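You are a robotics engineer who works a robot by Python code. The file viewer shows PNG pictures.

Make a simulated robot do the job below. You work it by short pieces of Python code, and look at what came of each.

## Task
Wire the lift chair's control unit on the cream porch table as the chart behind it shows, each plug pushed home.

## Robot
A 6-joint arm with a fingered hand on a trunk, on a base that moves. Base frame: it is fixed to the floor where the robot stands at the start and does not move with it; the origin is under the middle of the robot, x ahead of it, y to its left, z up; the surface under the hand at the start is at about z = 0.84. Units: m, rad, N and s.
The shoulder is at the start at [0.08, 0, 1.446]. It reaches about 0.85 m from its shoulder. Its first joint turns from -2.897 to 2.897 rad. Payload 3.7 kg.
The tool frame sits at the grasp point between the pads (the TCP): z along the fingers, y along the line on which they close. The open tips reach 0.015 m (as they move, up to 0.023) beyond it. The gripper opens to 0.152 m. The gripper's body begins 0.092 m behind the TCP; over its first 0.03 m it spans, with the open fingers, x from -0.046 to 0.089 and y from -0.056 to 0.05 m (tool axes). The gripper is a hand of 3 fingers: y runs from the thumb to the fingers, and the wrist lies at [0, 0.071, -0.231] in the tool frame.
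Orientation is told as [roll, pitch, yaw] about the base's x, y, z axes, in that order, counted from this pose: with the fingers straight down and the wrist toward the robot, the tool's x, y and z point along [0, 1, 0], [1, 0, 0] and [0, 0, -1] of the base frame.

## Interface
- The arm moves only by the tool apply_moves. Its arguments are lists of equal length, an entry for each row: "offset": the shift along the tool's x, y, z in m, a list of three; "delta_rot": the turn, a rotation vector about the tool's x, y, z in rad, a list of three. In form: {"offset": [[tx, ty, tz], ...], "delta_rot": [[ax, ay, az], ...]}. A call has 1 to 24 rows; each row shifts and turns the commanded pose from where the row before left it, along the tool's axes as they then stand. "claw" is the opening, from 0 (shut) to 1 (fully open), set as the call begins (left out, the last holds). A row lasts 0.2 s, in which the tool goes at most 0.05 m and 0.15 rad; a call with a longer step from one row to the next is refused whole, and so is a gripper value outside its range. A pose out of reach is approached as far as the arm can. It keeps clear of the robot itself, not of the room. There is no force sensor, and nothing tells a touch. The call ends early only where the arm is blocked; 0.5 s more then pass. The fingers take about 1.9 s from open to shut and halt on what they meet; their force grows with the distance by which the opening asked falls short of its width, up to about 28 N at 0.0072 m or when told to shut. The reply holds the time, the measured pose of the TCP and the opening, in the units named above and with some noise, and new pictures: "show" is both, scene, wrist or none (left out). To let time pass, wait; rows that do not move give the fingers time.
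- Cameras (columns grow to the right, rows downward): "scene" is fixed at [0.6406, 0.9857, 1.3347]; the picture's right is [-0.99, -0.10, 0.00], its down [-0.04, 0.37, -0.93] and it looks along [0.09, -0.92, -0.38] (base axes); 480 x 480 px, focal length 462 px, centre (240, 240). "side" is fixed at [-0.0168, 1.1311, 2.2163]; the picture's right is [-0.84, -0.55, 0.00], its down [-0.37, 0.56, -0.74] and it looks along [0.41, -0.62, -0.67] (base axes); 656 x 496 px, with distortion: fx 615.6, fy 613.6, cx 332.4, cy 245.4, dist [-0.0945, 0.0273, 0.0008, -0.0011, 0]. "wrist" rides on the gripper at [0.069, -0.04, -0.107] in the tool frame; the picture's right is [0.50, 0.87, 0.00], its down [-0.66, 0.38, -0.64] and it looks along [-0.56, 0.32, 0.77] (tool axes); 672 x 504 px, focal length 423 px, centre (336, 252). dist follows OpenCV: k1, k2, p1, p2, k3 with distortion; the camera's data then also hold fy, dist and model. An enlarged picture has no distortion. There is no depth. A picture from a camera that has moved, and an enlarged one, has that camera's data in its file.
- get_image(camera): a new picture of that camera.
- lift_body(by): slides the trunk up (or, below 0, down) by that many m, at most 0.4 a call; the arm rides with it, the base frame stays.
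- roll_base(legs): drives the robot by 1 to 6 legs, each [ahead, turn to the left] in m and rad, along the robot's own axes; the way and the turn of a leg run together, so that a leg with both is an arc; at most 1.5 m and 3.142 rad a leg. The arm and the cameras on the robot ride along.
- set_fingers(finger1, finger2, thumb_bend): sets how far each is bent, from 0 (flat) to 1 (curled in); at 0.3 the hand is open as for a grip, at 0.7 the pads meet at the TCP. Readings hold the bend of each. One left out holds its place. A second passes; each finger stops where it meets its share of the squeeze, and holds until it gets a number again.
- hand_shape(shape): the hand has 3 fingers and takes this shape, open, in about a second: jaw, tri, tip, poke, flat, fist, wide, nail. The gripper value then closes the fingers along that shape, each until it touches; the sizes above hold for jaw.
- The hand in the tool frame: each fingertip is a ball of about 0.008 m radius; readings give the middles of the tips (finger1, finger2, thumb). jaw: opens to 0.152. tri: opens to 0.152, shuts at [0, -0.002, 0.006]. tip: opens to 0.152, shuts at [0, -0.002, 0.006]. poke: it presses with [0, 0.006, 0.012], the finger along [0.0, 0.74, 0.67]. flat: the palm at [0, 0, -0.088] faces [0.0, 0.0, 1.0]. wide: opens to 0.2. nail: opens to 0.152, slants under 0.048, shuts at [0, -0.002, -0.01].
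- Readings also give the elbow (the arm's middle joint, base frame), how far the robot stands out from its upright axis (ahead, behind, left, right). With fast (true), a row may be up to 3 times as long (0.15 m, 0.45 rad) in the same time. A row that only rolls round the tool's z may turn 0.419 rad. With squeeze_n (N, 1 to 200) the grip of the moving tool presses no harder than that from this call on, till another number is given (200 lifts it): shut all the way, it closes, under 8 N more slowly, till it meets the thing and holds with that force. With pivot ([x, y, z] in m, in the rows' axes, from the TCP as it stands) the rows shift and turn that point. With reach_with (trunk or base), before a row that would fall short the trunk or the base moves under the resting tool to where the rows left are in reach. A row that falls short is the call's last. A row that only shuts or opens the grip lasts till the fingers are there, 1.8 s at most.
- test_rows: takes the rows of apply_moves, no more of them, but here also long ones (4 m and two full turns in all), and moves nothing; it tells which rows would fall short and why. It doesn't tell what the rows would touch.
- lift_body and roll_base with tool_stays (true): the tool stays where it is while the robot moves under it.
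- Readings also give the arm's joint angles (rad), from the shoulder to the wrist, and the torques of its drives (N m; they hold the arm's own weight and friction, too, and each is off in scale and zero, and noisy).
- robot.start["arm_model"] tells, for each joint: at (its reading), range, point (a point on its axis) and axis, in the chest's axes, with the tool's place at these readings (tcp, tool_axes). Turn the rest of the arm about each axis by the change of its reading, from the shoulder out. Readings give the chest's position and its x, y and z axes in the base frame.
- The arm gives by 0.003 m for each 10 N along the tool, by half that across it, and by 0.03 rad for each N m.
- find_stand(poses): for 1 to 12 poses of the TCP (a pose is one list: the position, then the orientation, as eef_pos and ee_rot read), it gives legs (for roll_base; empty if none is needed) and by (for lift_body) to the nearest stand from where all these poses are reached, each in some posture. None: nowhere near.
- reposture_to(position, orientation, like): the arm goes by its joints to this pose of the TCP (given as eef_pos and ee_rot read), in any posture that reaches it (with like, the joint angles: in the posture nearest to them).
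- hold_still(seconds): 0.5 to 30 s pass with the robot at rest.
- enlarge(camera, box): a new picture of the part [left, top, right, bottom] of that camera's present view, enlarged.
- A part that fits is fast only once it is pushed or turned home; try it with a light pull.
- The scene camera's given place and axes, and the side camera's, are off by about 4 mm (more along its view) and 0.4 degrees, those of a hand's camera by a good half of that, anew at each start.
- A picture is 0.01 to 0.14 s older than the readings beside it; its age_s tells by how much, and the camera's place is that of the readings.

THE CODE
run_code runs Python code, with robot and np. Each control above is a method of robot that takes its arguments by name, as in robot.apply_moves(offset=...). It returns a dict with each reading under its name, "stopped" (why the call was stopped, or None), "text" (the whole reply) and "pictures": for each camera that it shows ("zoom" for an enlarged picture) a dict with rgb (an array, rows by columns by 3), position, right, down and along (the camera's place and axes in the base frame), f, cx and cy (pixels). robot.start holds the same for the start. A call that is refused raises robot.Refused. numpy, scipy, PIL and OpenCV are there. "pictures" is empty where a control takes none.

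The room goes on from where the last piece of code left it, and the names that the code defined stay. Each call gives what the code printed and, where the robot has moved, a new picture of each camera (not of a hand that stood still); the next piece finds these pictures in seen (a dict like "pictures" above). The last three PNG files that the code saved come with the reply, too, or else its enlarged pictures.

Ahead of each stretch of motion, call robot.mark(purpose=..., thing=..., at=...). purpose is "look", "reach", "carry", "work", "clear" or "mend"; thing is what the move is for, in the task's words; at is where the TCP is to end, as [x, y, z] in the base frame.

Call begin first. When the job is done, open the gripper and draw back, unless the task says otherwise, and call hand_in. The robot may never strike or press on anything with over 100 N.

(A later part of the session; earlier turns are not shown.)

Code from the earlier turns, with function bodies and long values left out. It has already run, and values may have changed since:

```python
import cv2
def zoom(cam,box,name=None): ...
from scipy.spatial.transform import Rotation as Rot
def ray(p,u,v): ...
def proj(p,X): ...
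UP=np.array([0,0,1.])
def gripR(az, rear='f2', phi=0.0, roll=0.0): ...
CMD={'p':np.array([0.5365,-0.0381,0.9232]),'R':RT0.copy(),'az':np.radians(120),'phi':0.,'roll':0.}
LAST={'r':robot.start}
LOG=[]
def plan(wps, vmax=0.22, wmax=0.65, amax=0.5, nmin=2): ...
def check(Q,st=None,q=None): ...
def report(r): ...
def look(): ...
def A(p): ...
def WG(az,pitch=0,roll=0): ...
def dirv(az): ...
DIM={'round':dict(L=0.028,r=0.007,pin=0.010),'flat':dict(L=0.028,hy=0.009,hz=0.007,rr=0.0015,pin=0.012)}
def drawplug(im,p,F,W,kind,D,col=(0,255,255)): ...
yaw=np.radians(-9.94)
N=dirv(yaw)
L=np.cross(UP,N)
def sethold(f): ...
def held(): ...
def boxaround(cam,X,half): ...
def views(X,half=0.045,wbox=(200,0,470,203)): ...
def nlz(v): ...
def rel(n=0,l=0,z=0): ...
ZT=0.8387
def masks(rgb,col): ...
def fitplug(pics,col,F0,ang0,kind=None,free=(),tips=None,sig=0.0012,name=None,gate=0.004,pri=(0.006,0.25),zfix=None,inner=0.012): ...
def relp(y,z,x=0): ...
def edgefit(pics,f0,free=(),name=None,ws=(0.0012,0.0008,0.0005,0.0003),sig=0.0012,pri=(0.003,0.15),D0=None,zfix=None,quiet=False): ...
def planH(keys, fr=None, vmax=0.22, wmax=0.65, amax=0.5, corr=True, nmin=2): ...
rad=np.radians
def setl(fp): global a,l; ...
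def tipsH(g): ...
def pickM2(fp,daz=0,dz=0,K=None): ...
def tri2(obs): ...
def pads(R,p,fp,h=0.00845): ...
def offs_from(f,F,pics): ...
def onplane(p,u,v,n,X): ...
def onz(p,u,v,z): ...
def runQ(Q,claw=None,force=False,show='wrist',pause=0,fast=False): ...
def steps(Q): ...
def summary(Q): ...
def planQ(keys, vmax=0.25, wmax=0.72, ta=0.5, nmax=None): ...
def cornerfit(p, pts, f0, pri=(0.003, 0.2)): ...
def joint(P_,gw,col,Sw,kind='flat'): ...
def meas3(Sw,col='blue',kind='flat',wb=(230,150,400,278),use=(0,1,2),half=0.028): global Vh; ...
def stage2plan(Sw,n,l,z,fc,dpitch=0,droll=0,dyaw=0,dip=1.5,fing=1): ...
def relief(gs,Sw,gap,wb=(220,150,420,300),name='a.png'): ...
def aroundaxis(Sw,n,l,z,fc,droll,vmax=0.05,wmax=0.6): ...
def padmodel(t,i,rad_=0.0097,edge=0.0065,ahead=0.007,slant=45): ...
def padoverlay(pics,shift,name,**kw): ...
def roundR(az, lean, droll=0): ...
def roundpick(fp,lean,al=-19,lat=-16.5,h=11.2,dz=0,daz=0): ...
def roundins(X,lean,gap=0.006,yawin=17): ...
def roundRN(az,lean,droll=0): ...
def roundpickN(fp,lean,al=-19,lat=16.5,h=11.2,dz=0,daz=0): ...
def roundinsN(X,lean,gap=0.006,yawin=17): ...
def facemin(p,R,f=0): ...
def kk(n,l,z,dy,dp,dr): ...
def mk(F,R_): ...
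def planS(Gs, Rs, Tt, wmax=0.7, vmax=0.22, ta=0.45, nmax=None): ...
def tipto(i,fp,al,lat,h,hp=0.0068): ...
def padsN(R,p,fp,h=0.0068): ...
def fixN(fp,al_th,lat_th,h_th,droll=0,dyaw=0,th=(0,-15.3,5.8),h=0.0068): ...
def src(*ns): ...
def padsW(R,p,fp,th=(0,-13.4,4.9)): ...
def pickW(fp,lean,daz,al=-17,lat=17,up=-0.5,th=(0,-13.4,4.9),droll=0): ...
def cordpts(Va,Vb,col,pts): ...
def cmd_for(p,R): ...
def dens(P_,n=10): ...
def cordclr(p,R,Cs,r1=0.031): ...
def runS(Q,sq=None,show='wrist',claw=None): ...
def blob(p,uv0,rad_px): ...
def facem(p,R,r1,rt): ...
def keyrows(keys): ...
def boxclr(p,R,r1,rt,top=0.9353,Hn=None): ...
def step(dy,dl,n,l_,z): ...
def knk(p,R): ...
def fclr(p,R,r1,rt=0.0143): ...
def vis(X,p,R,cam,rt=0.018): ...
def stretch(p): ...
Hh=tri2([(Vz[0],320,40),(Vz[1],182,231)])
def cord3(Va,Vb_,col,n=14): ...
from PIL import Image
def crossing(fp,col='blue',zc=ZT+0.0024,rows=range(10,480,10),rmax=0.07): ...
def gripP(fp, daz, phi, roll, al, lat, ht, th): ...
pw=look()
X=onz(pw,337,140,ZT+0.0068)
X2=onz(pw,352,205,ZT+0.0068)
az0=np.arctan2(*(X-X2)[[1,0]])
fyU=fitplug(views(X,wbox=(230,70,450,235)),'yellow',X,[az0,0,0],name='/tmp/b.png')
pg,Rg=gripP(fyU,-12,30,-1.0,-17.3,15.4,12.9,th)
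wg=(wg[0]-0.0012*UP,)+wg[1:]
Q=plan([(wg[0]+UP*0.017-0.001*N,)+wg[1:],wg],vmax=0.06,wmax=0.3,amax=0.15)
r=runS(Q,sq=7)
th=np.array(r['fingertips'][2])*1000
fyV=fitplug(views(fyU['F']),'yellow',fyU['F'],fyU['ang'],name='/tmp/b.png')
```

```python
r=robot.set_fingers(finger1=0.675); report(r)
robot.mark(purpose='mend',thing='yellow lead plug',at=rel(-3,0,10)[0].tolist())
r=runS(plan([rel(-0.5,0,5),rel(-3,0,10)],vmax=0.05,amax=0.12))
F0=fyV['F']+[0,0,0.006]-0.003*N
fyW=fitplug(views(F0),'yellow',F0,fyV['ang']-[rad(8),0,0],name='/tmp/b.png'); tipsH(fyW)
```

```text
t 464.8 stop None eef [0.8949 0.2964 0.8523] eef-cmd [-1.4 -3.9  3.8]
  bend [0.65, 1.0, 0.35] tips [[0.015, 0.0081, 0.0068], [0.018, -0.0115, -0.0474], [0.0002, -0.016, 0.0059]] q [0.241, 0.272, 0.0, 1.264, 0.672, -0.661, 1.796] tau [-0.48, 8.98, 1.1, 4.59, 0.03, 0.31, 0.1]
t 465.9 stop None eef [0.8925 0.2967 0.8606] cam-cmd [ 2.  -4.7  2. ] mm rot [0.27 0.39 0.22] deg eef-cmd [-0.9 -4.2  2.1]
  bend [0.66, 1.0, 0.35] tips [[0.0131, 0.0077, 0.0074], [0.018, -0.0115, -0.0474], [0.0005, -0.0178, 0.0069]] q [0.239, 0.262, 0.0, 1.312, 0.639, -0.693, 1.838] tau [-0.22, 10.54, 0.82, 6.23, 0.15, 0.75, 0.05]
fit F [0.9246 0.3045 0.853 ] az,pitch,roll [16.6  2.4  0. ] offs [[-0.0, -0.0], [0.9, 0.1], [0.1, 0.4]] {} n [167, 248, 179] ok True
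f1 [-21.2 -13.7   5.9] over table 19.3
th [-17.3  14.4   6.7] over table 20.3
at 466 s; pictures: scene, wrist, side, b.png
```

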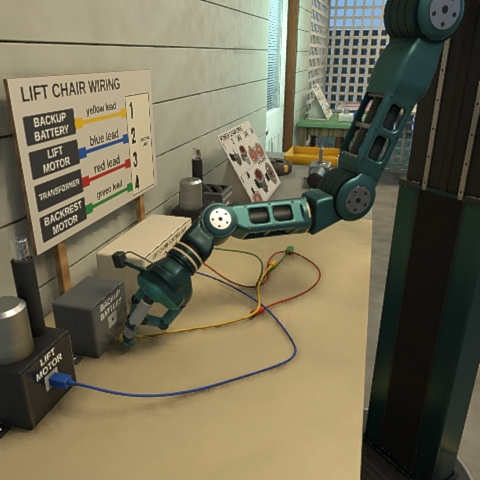

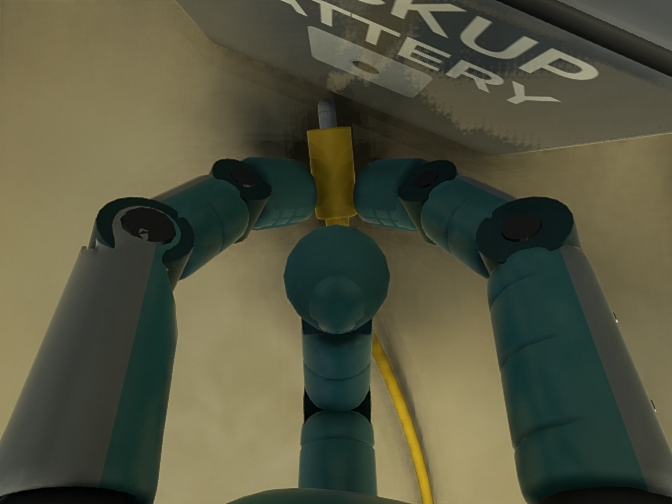

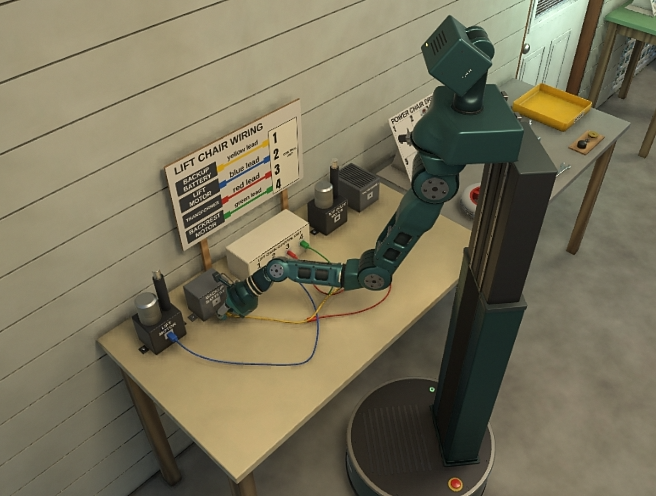

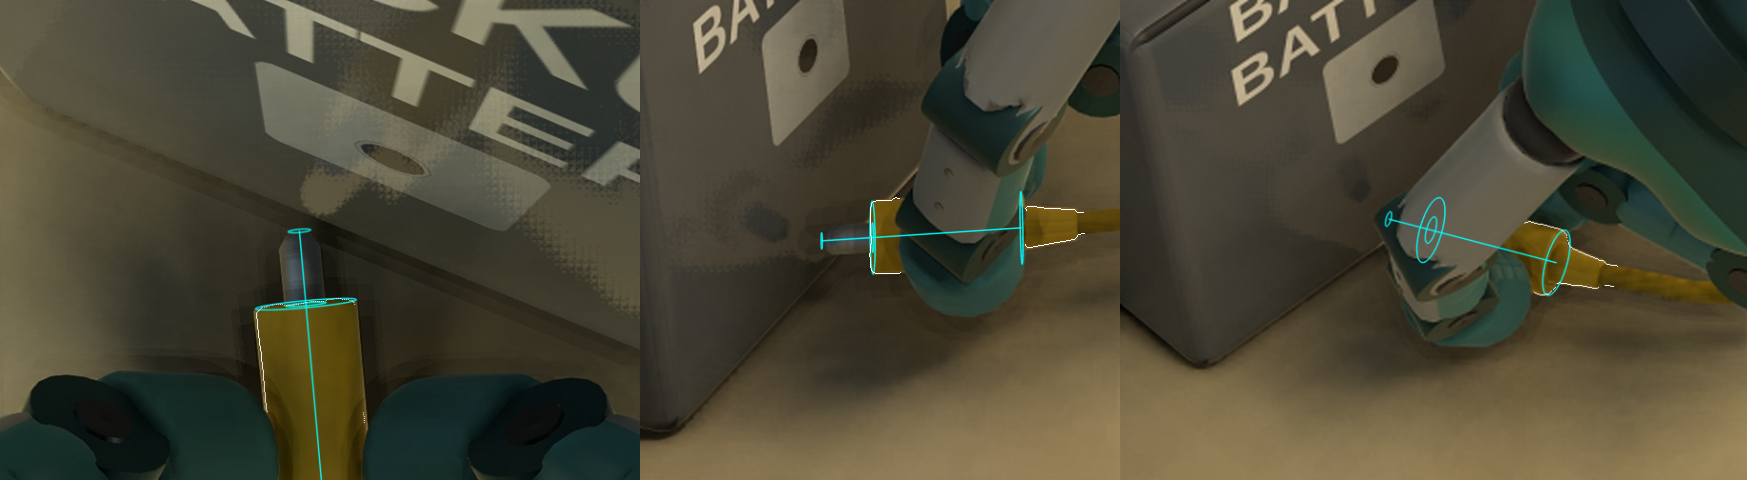

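```python
sethold(fyW)
pwv=zoom('scene',(150,300,330,420)); m,_=masks(pwv['rgb'],'blue'); pts=[]
for u_ in range(20,m.shape[1]-60,15):
    v_=np.nonzero(m[:,u_])[0]; v_=v_[v_>m.shape[0]*0.45]
    if len(v_): pts.append(onz(pwv,u_+.5,v_.mean()+.5,ZT+0.0024))
pts=np.array(pts); print(np.round(pts[6:16],4))
xc=0.742; yc=np.interp(xc,pts[::-1,0],pts[::-1,1]); C=np.array([xc,yc-0.0004,ZT]); print(C)
azr=69; tip=C+dirv(rad(azr))*(0.0193+0.0094)+UP*0.0125
Q=planH([(fyW['tip']-0.03*N+0.012*L+0.003*UP,rad(23),rad(2),0),(np.array([0.815,0.385,0.859]),rad(50),rad(2),0),(tip+0.0045*UP+0.006*dirv(-0.3),rad(azr-2),rad(2),0),(tip,rad(azr),rad(2),0)],vmax=0.22,wmax=0.72,amax=0.65); summary(Q)
```

```text
[[0.7731 0.4141 0.8411]
 [0.7649 0.4106 0.8411]
 [0.7568 0.4063 0.8411]
 [0.7486 0.4019 0.8411]
 [0.7403 0.3974 0.8411]
 [0.732  0.3929 0.8411]
 [0.7236 0.3884 0.8411]
 [0.7153 0.3829 0.8411]
 [0.7067 0.3778 0.8411]
 [0.6981 0.3727 0.8411]]
[0.742  0.3979 0.8387]
9 {'n': 9, 'margin': 0.686, 'err': 0.0, 'jump': 0.11, 'q': array([ 0.13,  0.2 ,  1.4 ,  1.  , -1.32,  1.21])} max step (np.float64(0.0266), np.float64(0.129))
low [56. 58. 59. 60. 60. 60. 59. 57. 52.]
face [ 23.  47.  73.  98. 123. 148. 167. 179. 182.]
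j2 min 0.17 j6 min -1.32
every row is in reach
fingertips at the
at 466 s; pictures: scene, wrist, side, 1691_zoom.png
```

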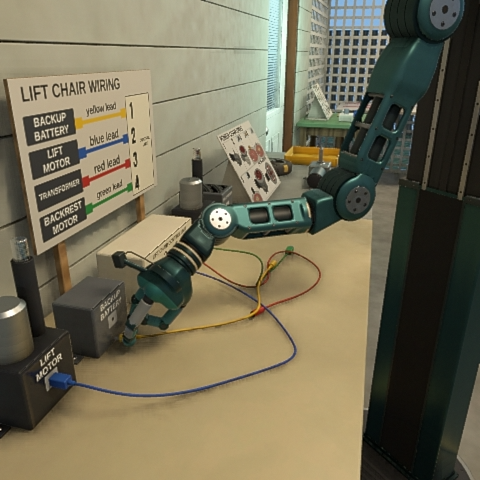

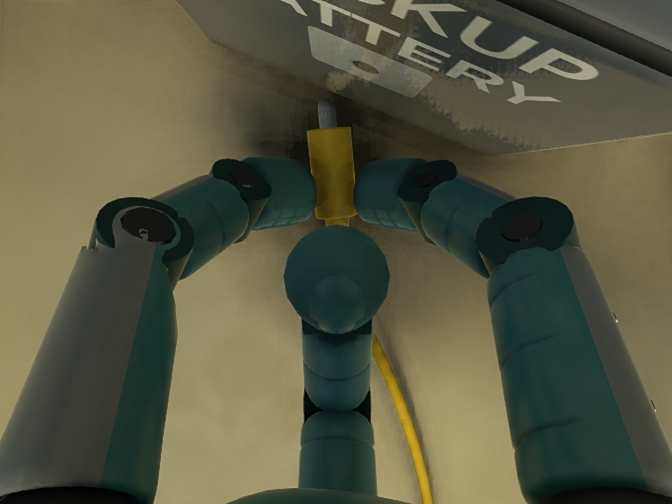

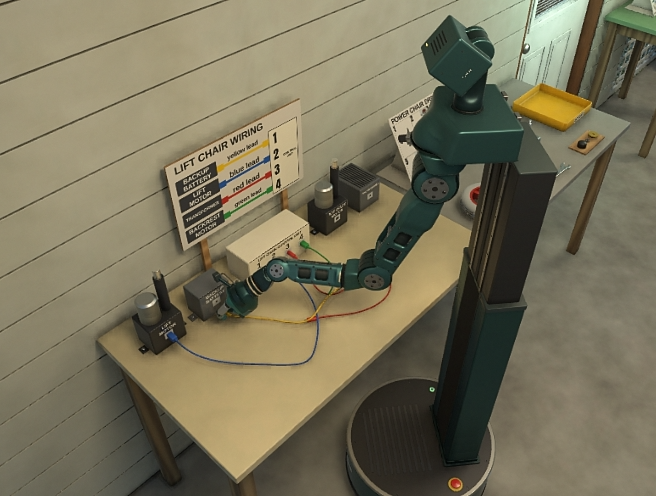

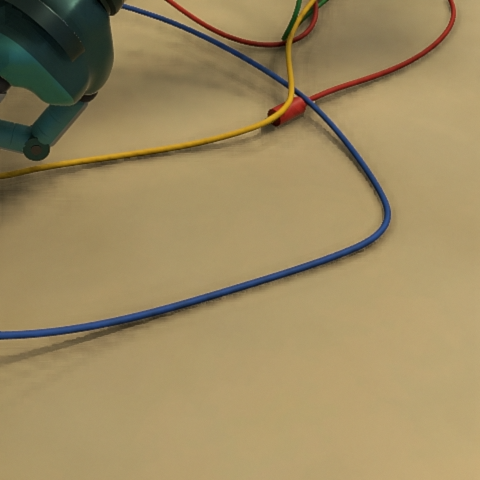

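```python
tip=C+dirv(rad(azr))*(0.0193+0.0094)+UP*0.0108-0.0013*dirv(rad(120))
Q=planH([(fyW['tip']-0.03*N+0.012*L+0.003*UP,rad(23),rad(2),0),(np.array([0.815,0.385,0.860]),rad(50),rad(2),0),(tip+0.006*UP+0.005*dirv(-0.3),rad(azr-2),rad(2),0),(tip,rad(azr),rad(2),0)],vmax=0.22,wmax=0.72,amax=0.65); print(len(Q),steps(Q))
robot.mark(purpose='mend',thing='yellow lead plug',at=Q[-1,:3].tolist())
r=runS(Q)
F,ang=held()
fyX=fitplug(views(F),'yellow',F,ang,name='/tmp/b.png'); tipsH(fyX); crossing(fyX)
```

```text
9 (np.float64(0.0266), np.float64(0.129))
t 468.2 stop None eef [0.7356 0.3876 0.8592] cam-cmd [ 0.7 -3.5  5.2] mm rot [ 0.04  0.28 -0.18] deg eef-cmd [-0.7 -3.6  4.1]
  bend [0.67, 1.0, 0.35] tips [[0.0122, 0.0072, 0.0059], [0.018, -0.0115, -0.0474], [0.0005, -0.0178, 0.0069]] q [0.138, 0.185, 0.0, 1.424, 0.997, -1.333, 1.232] tau [0.34, 8.88, 1.01, 5.28, 0.76, 0.1, -0.1]
fit F [0.7494 0.4149 0.8517] az,pitch,roll [63.6  5.5 -0.2] offs [[-0.0, 0.0], [-0.1, -0.4], [-1.7, 0.3]] {} n [163, 246, 221] ok True
f1 [-20.2 -13.4   9.1] over table 20.2
th [-17.6  14.1   8.7] over table 19.9
crossing at -18.4, angle -30.3, x range -77.0 41.0
at 468 s; pictures: scene, wrist, side, b.png
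```

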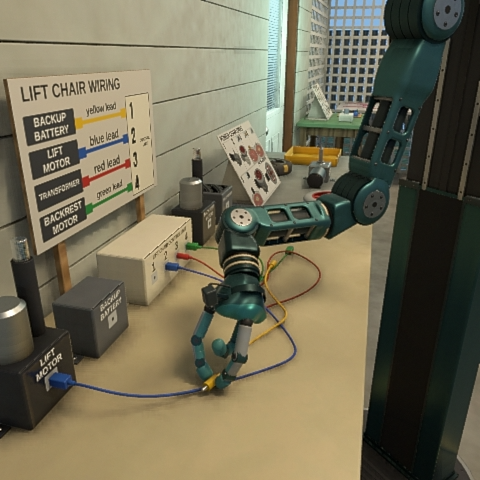

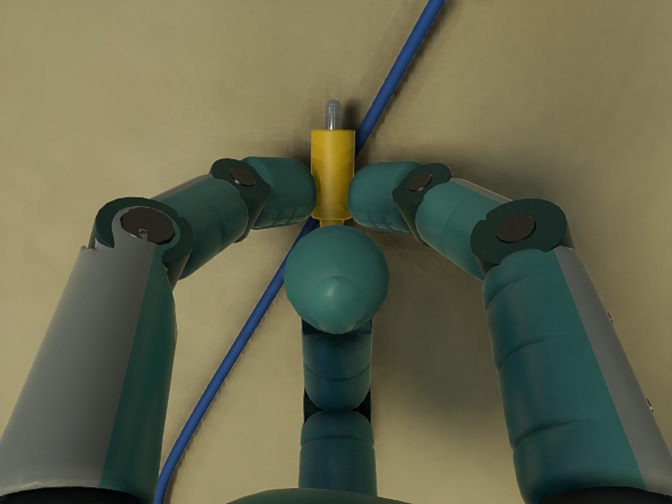

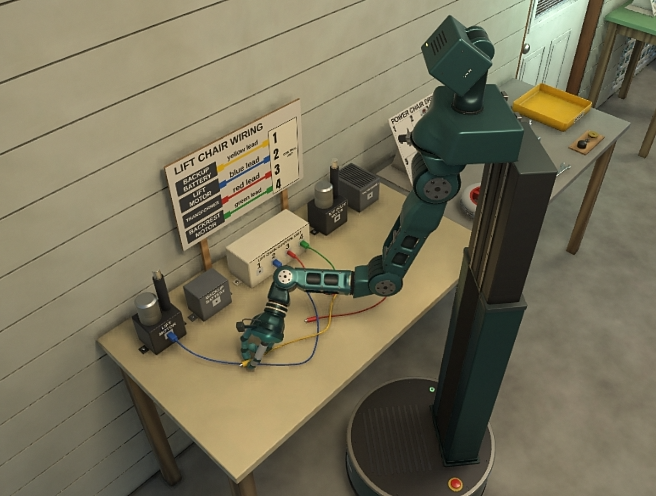

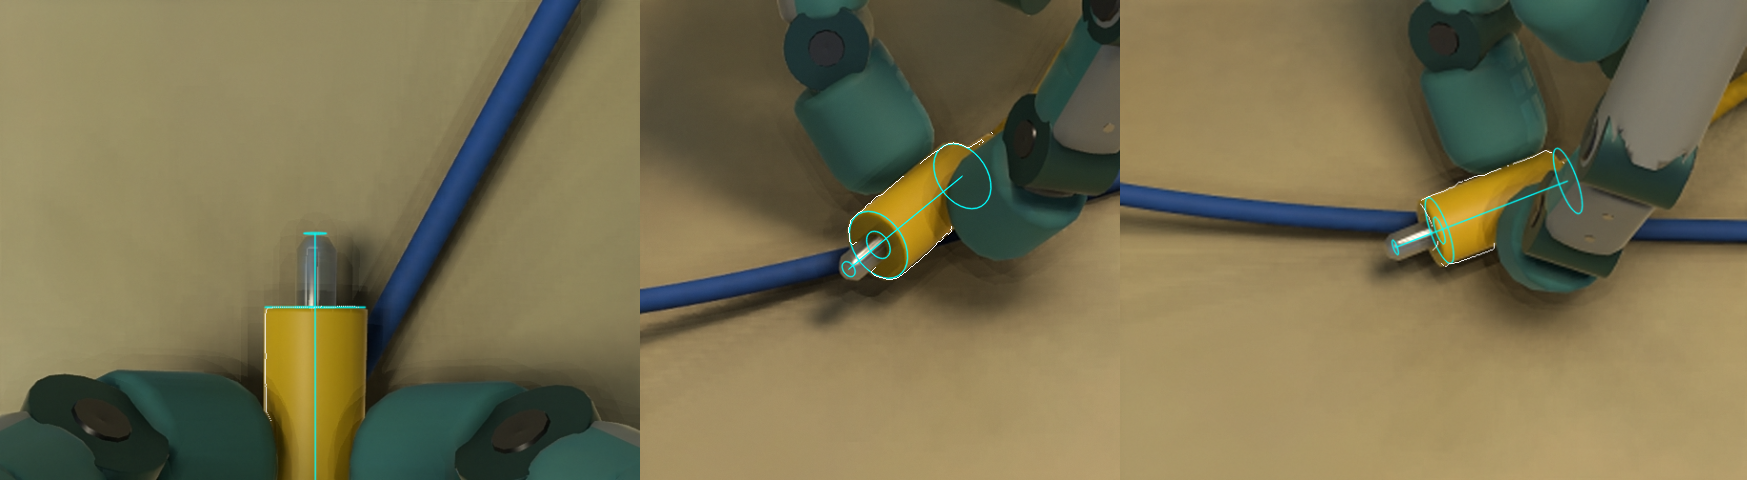

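```python
setl(fyX); w=relp(0.3,-9.3,0)
robot.mark(purpose='mend',thing='yellow lead plug',at=w[0].tolist())
Q=plan([w],vmax=0.009,amax=0.04); Q=np.vstack([Q,Q[-1:],Q[-1:]]); print(len(Q))
r=runS(Q)
fyY=fitplug(views(fyX['F']),'yellow',fyX['F']-[0,0,0.002],fyX['ang'],name='/tmp/b.png'); tipsH(fyY); crossing(fyY)
```

```text
9
t 470.1 stop None eef [0.7362 0.3896 0.8518] cam-cmd [ 2.4 -2.2  6.9] mm rot [ 0.43  0.01 -0.2 ] deg eef-cmd [ 0.2 -1.7  6. ]
  bend [0.67, 1.0, 0.35] tips [[0.0128, 0.007, 0.0064], [0.018, -0.0115, -0.0474], [0.0005, -0.0178, 0.0069]] q [0.138, 0.188, 0.0, 1.386, 1.011, -1.311, 1.196] tau [-0.29, 6.0, 0.92, 3.01, 0.01, -0.21, 0.26]
fit F [0.7514 0.4159 0.8512] az,pitch,roll [62.7  9.8 -0.2] offs [[-0.0, 0.0], [-0.2, 0.1], [-0.5, 0.1]] {} n [181, 210, 214] ok True
f1 [-19.5 -13.1   3.4] over table 12.5
th [-18.1  14.5   3.1] over table 12.4
crossing at -15.6, angle -31.4, x range -76.0 39.0
at 470 s; pictures: scene, wrist, side, b.png
```

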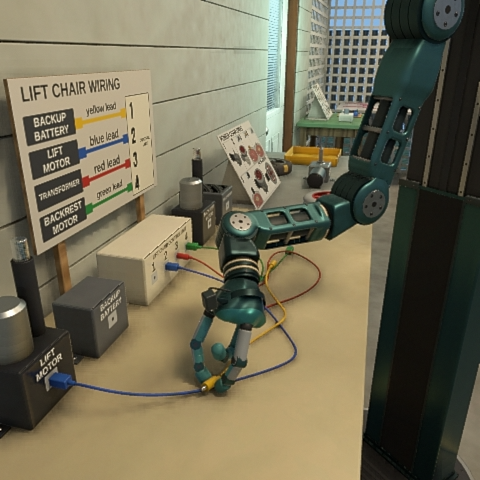

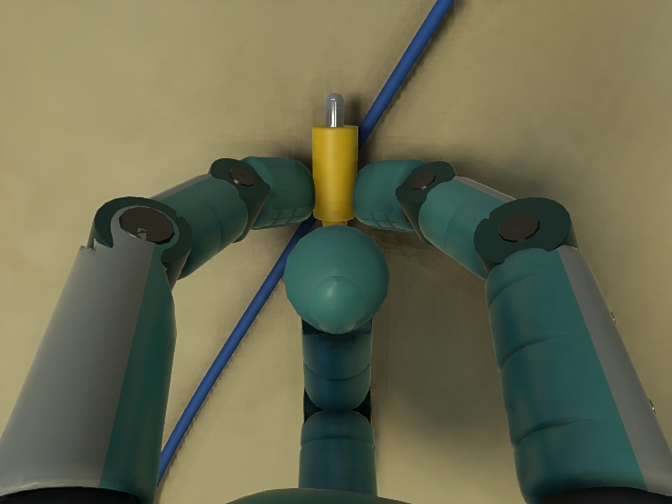

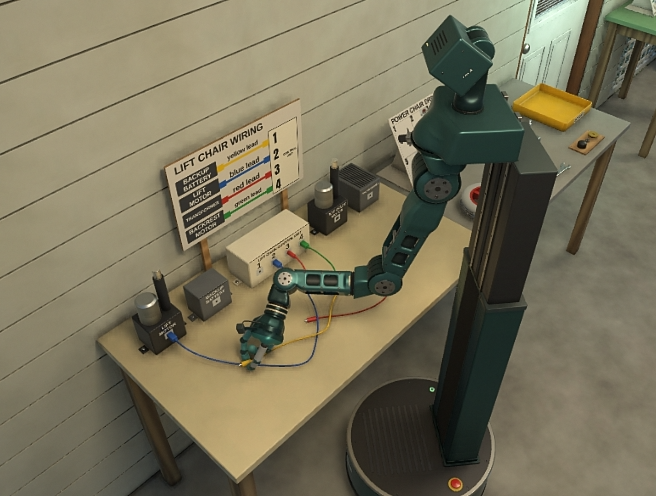

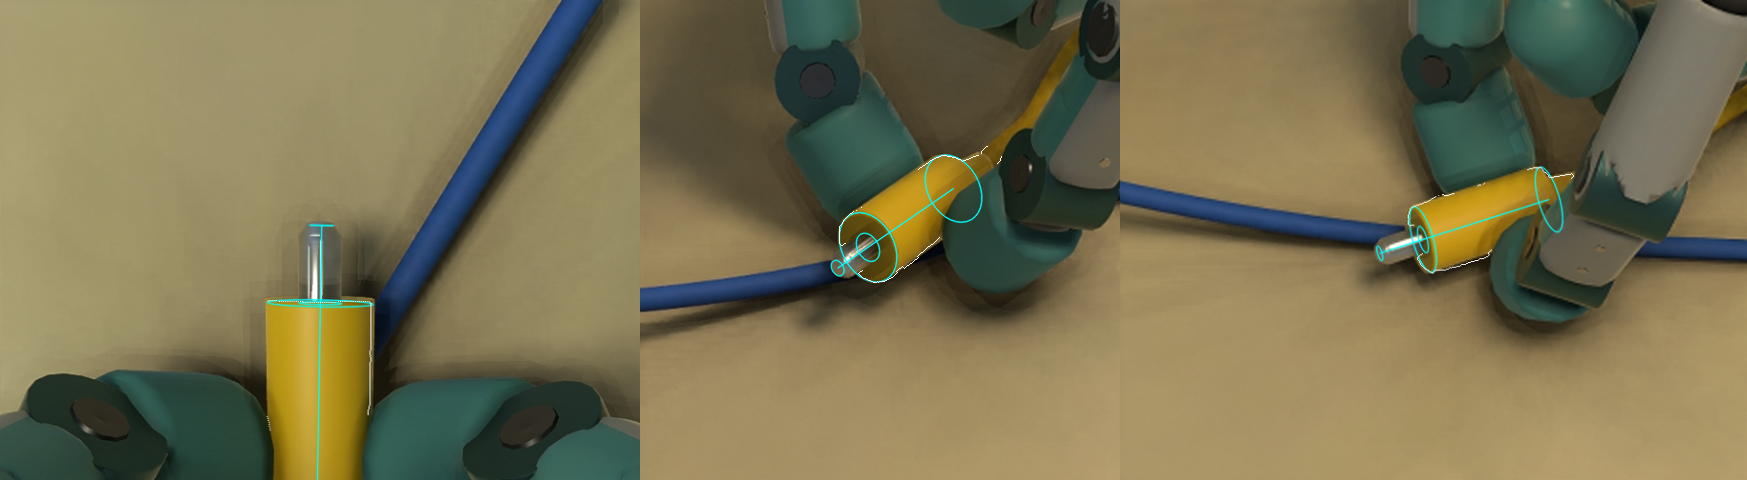

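```python
sethold(fyY)
Q0=np.tile(np.r_[CMD['p'],CMD['az'],CMD['phi'],CMD['roll']],(3,1))
off_=np.array([1.2,-3.6,3.2])/1000; Lp,LR=LAST['p'].copy(),LAST['R'].copy()
LAST['p']=CMD['p']+off_; LAST['R']=Rot.from_rotvec(np.radians([0.15,0.3,0])).as_matrix()@CMD['R']
F,ang=held(); tip0=F+WG(*ang)[:,0]*0.0094; Tg=Hh-0.013*N
Q=planH([(tip0+0.012*UP,ang[0],ang[1],ang[2]),(np.array([0.81,0.385,0.876]),rad(42),rad(8),0),(Tg-0.03*N+0.008*L-0.001*UP,yaw+rad(11),rad(5),0),(Tg,yaw,rad(4),0)],vmax=0.17,wmax=0.68,amax=0.3); summary(Q)
print(np.degrees(Q[-1,3:]))
k=keyrows([(Hh+0.0045*N,yaw,rad(2))])[0]; print(fclr(k[:3]+off_,gripR(k[3],'f2',k[4],k[5]),0.013,0.019))
LAST['p'],LAST['R']=Lp,LR
```

```text
13 {'n': 13, 'margin': 0.311, 'err': 0.0, 'jump': 0.19, 'q': array([ 0.09,  0.32,  1.39, -0.01, -0.74,  2.69])} max step (np.float64(0.0195), np.float64(0.132))
low [47. 59. 64. 67. 71. 74. 77. 80. 82. 84. 85. 85. 86.]
face [181. 178. 167. 152. 131. 113.  96.  79.  61.  43.  26.  14.  10.]
j2 min 0.15 j6 min -1.31
every row is in reach
fingertips at the 
[351.0437  24.531   -0.9577]
[13.8, 12.0]
at 470 s; pictures: scene, wrist, side
```

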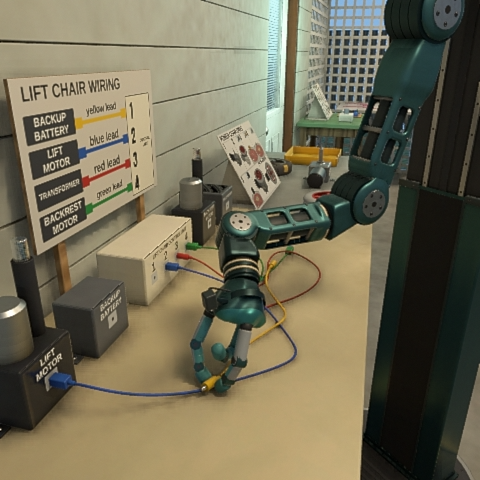

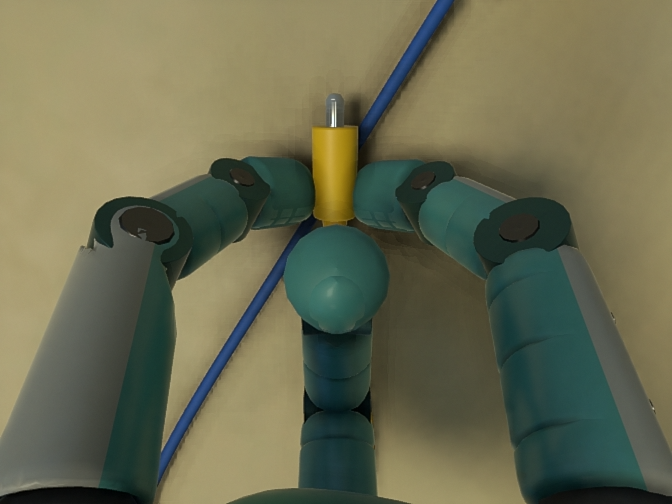

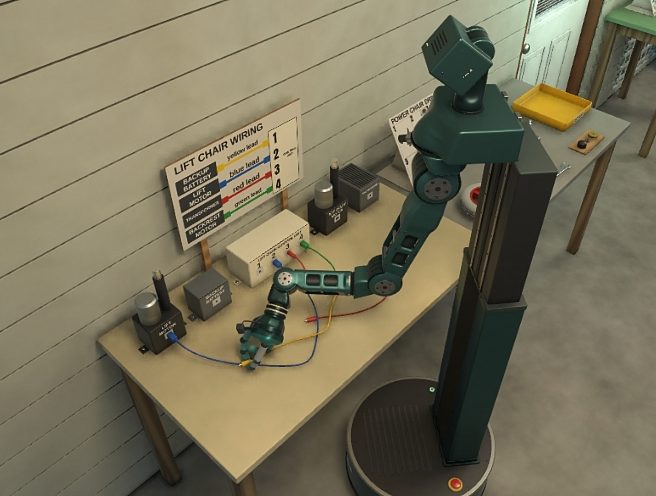

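```python
robot.mark(purpose='carry',thing='yellow lead plug',at=Q[-1,:3].tolist())
r=runS(np.vstack([Q0,Q])); REF=LOG[-1]
F,ang=held()
Vw=zoom('wrist',(280,40,413,140)); Vs=zoom('scene',[110,311,127,328]); V=views(F)
Image.fromarray(np.hstack([stretch(Vw),cv2.resize(stretch(Vs),(504,504),interpolation=cv2.INTER_CUBIC)])).save('/tmp/a.png')
fyZ=fitplug(V,'yellow',F,ang,name='/tmp/b.png'); tipsH(fyZ); print('tip-Hh',nlz(fyZ['tip']-Hh))
```

```text
t 473.8 stop None eef [0.8825 0.308  0.8924] cam-cmd [ 2.1 -3.1  2.7] mm rot [0.01 0.13 0.16] deg eef-cmd [-0.8 -2.7  3. ]
  bend [0.67, 1.0, 0.35] tips [[0.0115, 0.0076, 0.0056], [0.018, -0.0115, -0.0474], [0.0005, -0.0178, 0.0069]] q [0.091, 0.311, 0.0, 1.412, -0.007, -0.763, 2.688] tau [-1.08, 10.56, 1.17, 6.03, -0.21, 0.92, -0.03]
fit F [0.9136 0.3055 0.8918] az,pitch,roll [-0.3 14.1 -0.1] offs [[-0.0, -0.0], [0.3, -0.3], [2.1, 0.5]] {} n [234, 140, 109] ok True
f1 [-22.  -11.6   3.4] over table 51.1
th [-14.9  15.1   1.3] over table 50.7
tip-Hh [-13.9057   4.2346   5.072 ]
at 474 s; pictures: scene, wrist, side, a.png, b.png
```

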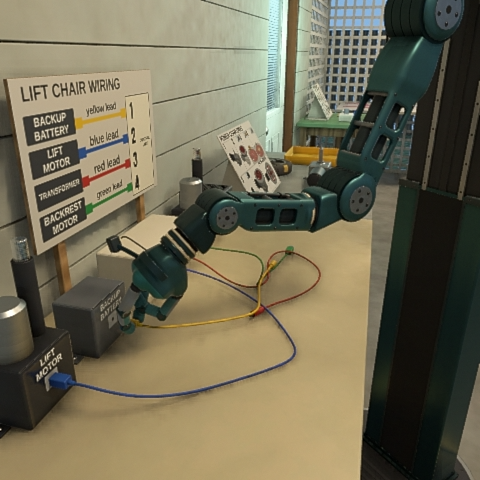

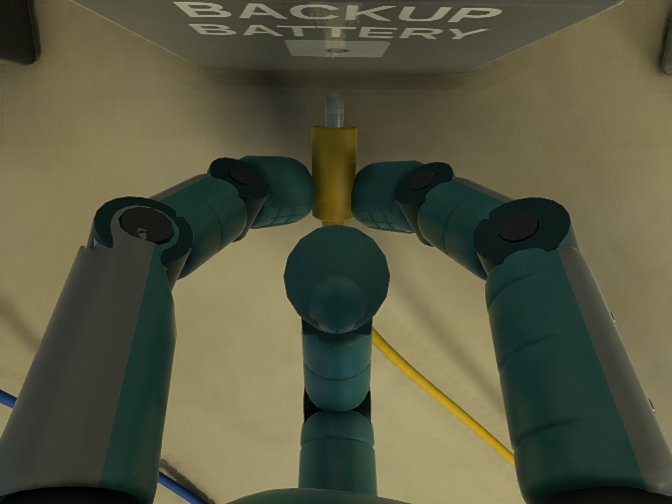

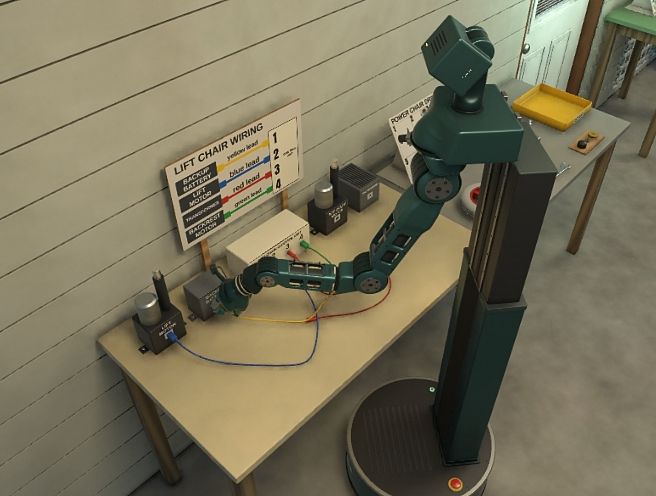

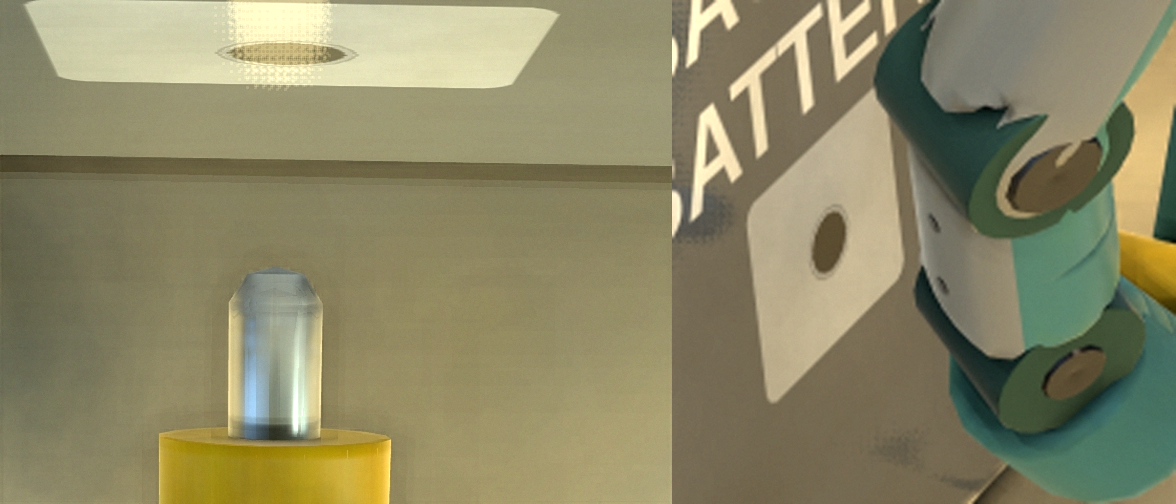

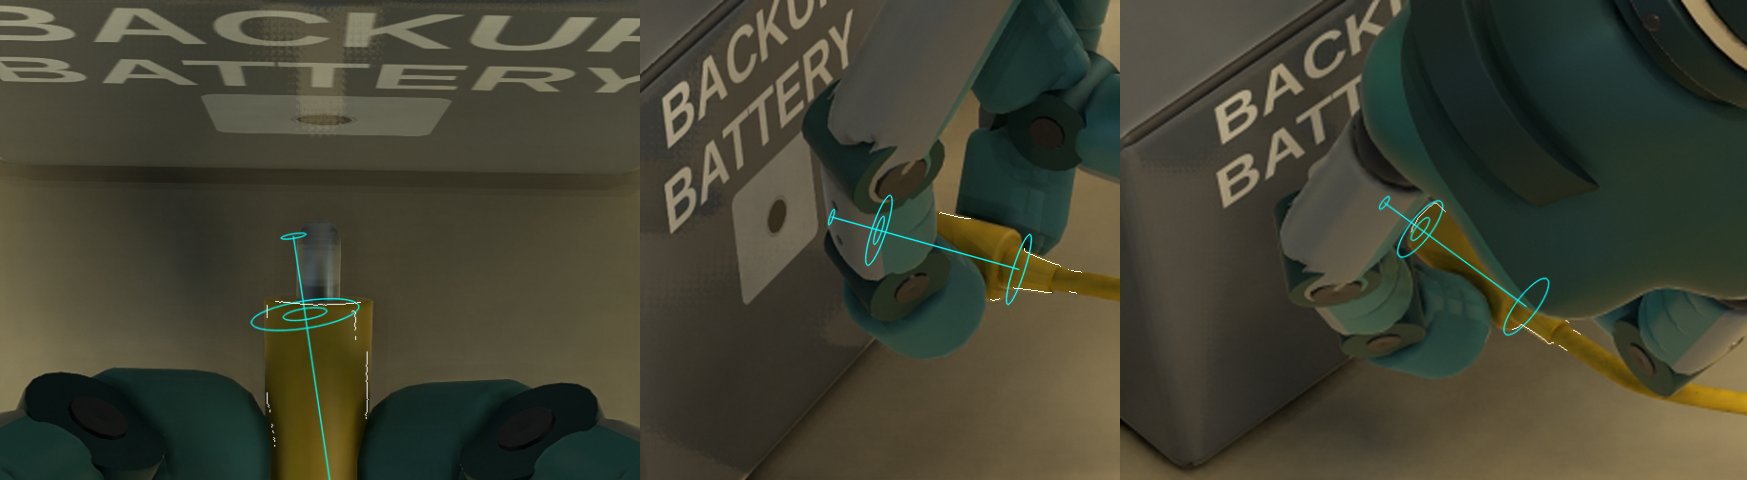

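```python
import inspect; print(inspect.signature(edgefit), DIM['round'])
Z1=zoom('wrist',(295,85,375,145)); Z2=zoom('scene',boxaround('scene',F-0.02*N,0.03))
Image.fromarray(np.hstack([stretch(Z1),cv2.resize(stretch(Z2),(504,504))])).resize((1764,756),Image.BICUBIC).save('/tmp/a.png'); print(Z1['f'],Z1['rgb'].shape,Z2['rgb'].shape)
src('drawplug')
```

```text
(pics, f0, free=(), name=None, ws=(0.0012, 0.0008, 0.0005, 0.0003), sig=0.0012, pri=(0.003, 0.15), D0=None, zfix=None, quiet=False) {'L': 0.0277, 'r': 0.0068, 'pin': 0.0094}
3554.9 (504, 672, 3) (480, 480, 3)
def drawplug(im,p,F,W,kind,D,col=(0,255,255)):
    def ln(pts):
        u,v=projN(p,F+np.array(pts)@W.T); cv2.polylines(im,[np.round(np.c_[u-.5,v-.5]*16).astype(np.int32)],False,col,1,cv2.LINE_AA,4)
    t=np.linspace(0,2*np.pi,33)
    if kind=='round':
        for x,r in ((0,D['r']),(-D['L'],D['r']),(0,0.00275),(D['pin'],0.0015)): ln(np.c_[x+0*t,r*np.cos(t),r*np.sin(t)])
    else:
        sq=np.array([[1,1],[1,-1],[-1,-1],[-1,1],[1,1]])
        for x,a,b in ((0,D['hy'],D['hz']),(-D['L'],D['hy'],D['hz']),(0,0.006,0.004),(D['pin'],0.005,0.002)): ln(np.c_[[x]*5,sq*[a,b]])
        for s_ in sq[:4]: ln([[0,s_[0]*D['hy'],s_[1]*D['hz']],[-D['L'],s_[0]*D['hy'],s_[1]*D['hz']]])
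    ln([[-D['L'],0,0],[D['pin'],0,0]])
at 474 s; pictures: a.png
```

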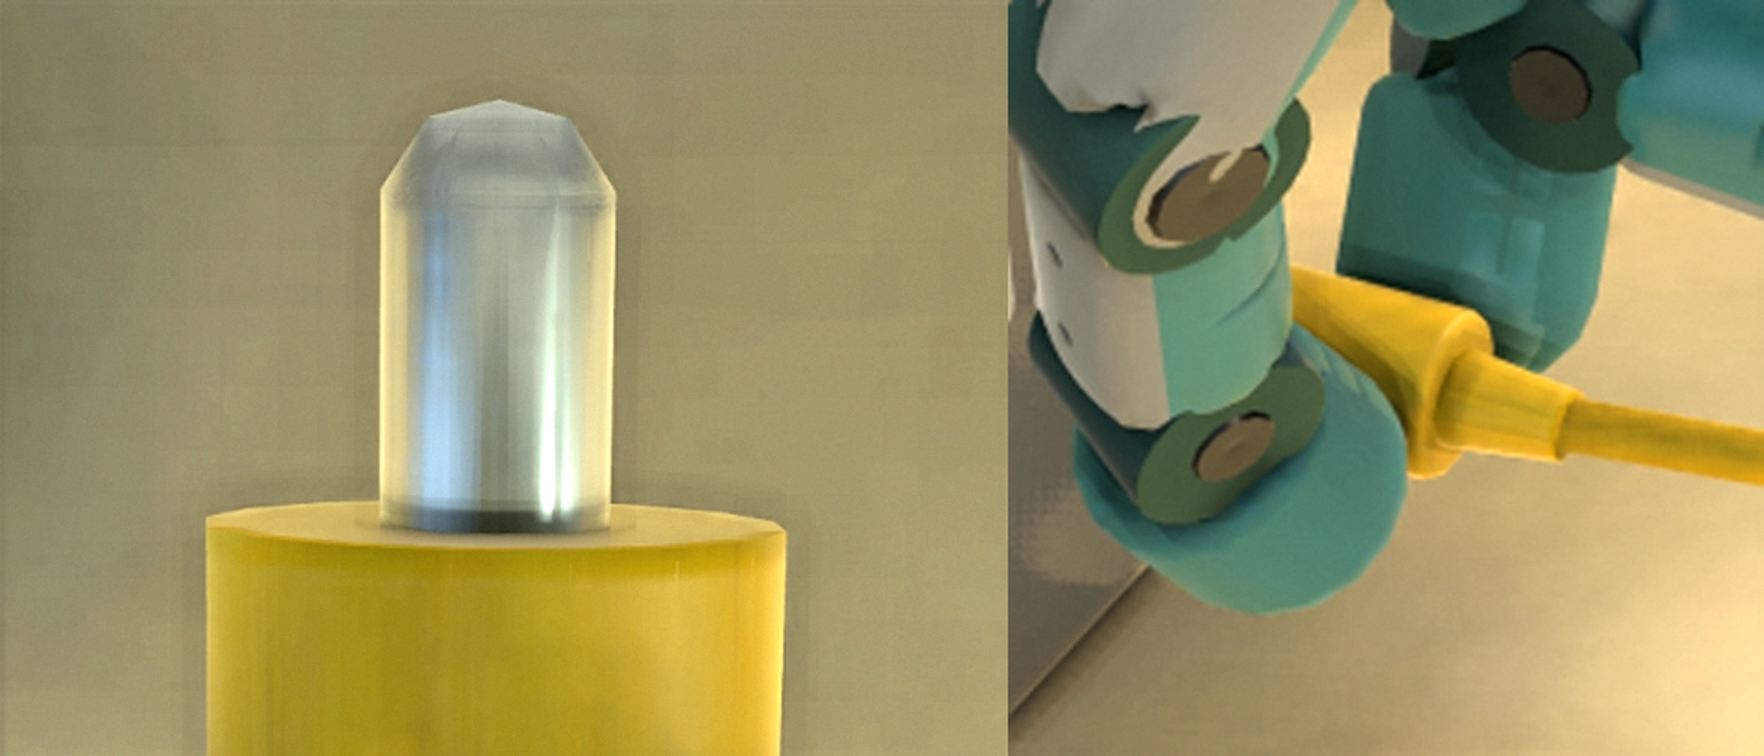

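```python
def frontpose(Z,pl,pr,tilt,ptip):
    p=A(Z); _,d1=ray(p,*pl); o,d2=ray(p,*pr); d1=d1/np.linalg.norm(d1); d2=d2/np.linalg.norm(d2); dc=(d1+d2); dc/=np.linalg.norm(dc)
    dist=0.0068/np.tan(np.arccos(d1@d2)/2); F=o+dc*dist; _,dt=ray(p,*ptip); e=dt-dc*(dt@dc); e/=np.linalg.norm(e); ax=e*np.cos(rad(tilt))-dc*np.sin(rad(tilt))
    ang=np.array([np.arctan2(ax[1],ax[0]),np.arcsin(ax[2]),0]); W=WG(*ang); print('dist %.1f'%(dist*1000),F,np.degrees(ang).round(1))
    return dict(F=F,W=W,ang=ang,D=DIM['round'],kind='round',tip=F+W[:,0]*0.0094)
g=frontpose(Z1,(207/1.5,521/1.5),(785/1.5,528/1.5),4.7,(500/1.5,112/1.5)); tipsH(g); print(nlz(g['tip']-Hh))
im=stretch(Z2).copy(); drawplug(im,A(Z2),g['F'],g['W'],'round',g['D']); im2=stretch(Z1).copy(); drawplug(im2,A(Z1),g['F'],g['W'],'round',g['D'])
Z3=zoom('side',boxaround('side',F-0.02*N,0.03)); im3=stretch(Z3).copy(); drawplug(im3,A(Z3),g['F'],g['W'],'round',g['D'])
Image.fromarray(np.hstack([im2,cv2.resize(im,(504,504)),cv2.resize(im3,(666,504))])).save('/tmp/a.png')
Hw=tri2([(Vw,287,53),(Vs,(829-672)/1.05,242/1.05)]); print(Hw,nlz(Hw-Hh),'tip-hole',nlz(g['tip']-Hw))
```

```text
dist 130.9 [0.915  0.3036 0.891 ] [-9.4  5.5  0. ]
f1 [-21.9 -13.2   0.9] over table 51.1
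th [-18.8  14.3   0.3] over table 50.7
[-11.7562   1.1191   2.8744]
[0.9359 0.2997 0.8896] [0.0764 0.8549 0.5807] tip-hole [-11.8326   0.2642   2.2937]
at 474 s; pictures: a.png
```

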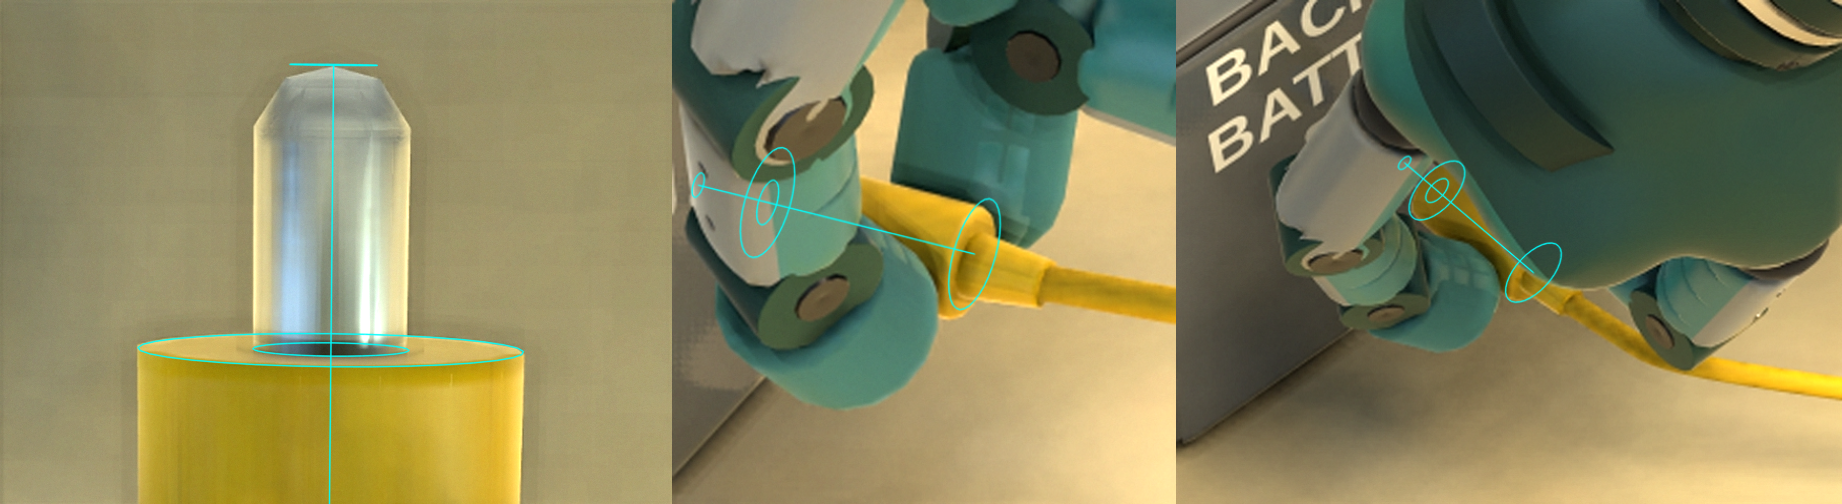

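```python
R0=g['F']-0.0277*g['W'][:,0]; u,v=proj(A(Z1),R0); R1=tri2([(Z1,u,v),(Z2,281.9,250.2)]); print(nlz(R1-R0))
g2=dict(g); g2['F']=g['F']+(R1-R0); g2['tip']=g['tip']+(R1-R0); tipsH(g2); print('tip-hole',nlz(g2['tip']-Hw))
for nm,X,obs in (('hole',Hw,[(Vw,287,53),(Vs,(829-672)/1.05,242/1.05)]),('rear',R1,[(Z1,u,v),(Z2,281.9,250.2)])):
    for p,uu,vv in obs:
        o,d=ray(A(p),uu,vv); d=d/np.linalg.norm(d); e=(o+d*((X-o)@d))-X; print(nm,nlz(e).round(2))
print(Z1['position']-Vw['position'])
```

```text
[ 0.2569  0.2709 -0.9032]
f1 [-22.  -13.5   1.9] over table 51.1
th [-18.9  14.    1.2] over table 50.7
tip-hole [-11.5757   0.5351   1.3905]
hole [-0.26 -0.14 -0.04]
hole [0.26 0.14 0.04]
rear [-0.4  -0.29  0.08]
rear [ 0.4   0.29 -0.08]
[0. 0. 0.]
at 474 s; pictures: none, as the robot has not moved
```

```python
look(); sethold(g2)
Q=planH([(Hw-0.005*N,yaw,rad(2.5),0),(Hw-0.0003*N,yaw,rad(2),0)],vmax=0.03,wmax=0.2,amax=0.1); print(len(Q),check(Q))
robot.mark(purpose='work',thing='yellow lead plug',at=(Q[-1,:3]+0.005*N).tolist())
r=runS(Q); REF=LOG[-1]
F,ang=held(); W=WG(*ang); print('predicted tip-hole',nlz(F+W[:,0]*0.0094-Hw),np.degrees(ang))
Z1=zoom('wrist',(275,60,395,150)); Z2=zoom('scene',boxaround('scene',Hw-0.022*N,0.03)); ims=[]
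for Z in (Z1,Z2):
    im=stretch(Z).copy(); drawplug(im,A(Z),F,W,'round',DIM['round']); drawplug(im,A(Z),Hw-0.0094*N,WG(yaw),'round',DIM['round'],col=(255,0,255)); ims.append(cv2.resize(im,(im.shape[1]*756//im.shape[0],756),interpolation=cv2.INTER_CUBIC))
Image.fromarray(np.hstack(ims)).save('/tmp/a.png')
```

```text
cam-cmd [ 2.1 -3.1  2.7] rot [0.01 0.13 0.16]
4 {'n': 4, 'margin': 0.313, 'err': 0.0, 'jump': 0.03, 'q': array([ 0.13,  0.38,  1.33,  0.05, -0.79,  2.66])}
t 474.9 stop None eef [0.8954 0.3045 0.8932] cam-cmd [ 2.9 -4.   1.9] mm rot [0.17 0.16 0.08] deg eef-cmd [ 0.9 -4.   2.7]
  bend [0.67, 1.0, 0.35] tips [[0.0115, 0.0076, 0.0056], [0.018, -0.0115, -0.0474], [0.0005, -0.0178, 0.0069]] q [0.127, 0.367, 0.0, 1.353, 0.059, -0.805, 2.66] tau [-0.18, 11.69, 0.99, 6.14, -0.11, 0.82, -0.05]
predicted tip-hole [ 0.6934 -0.739  -0.7703] [-10.0338   1.9435   0.1462]
at 475 s; pictures: scene, wrist, side, a.png
```

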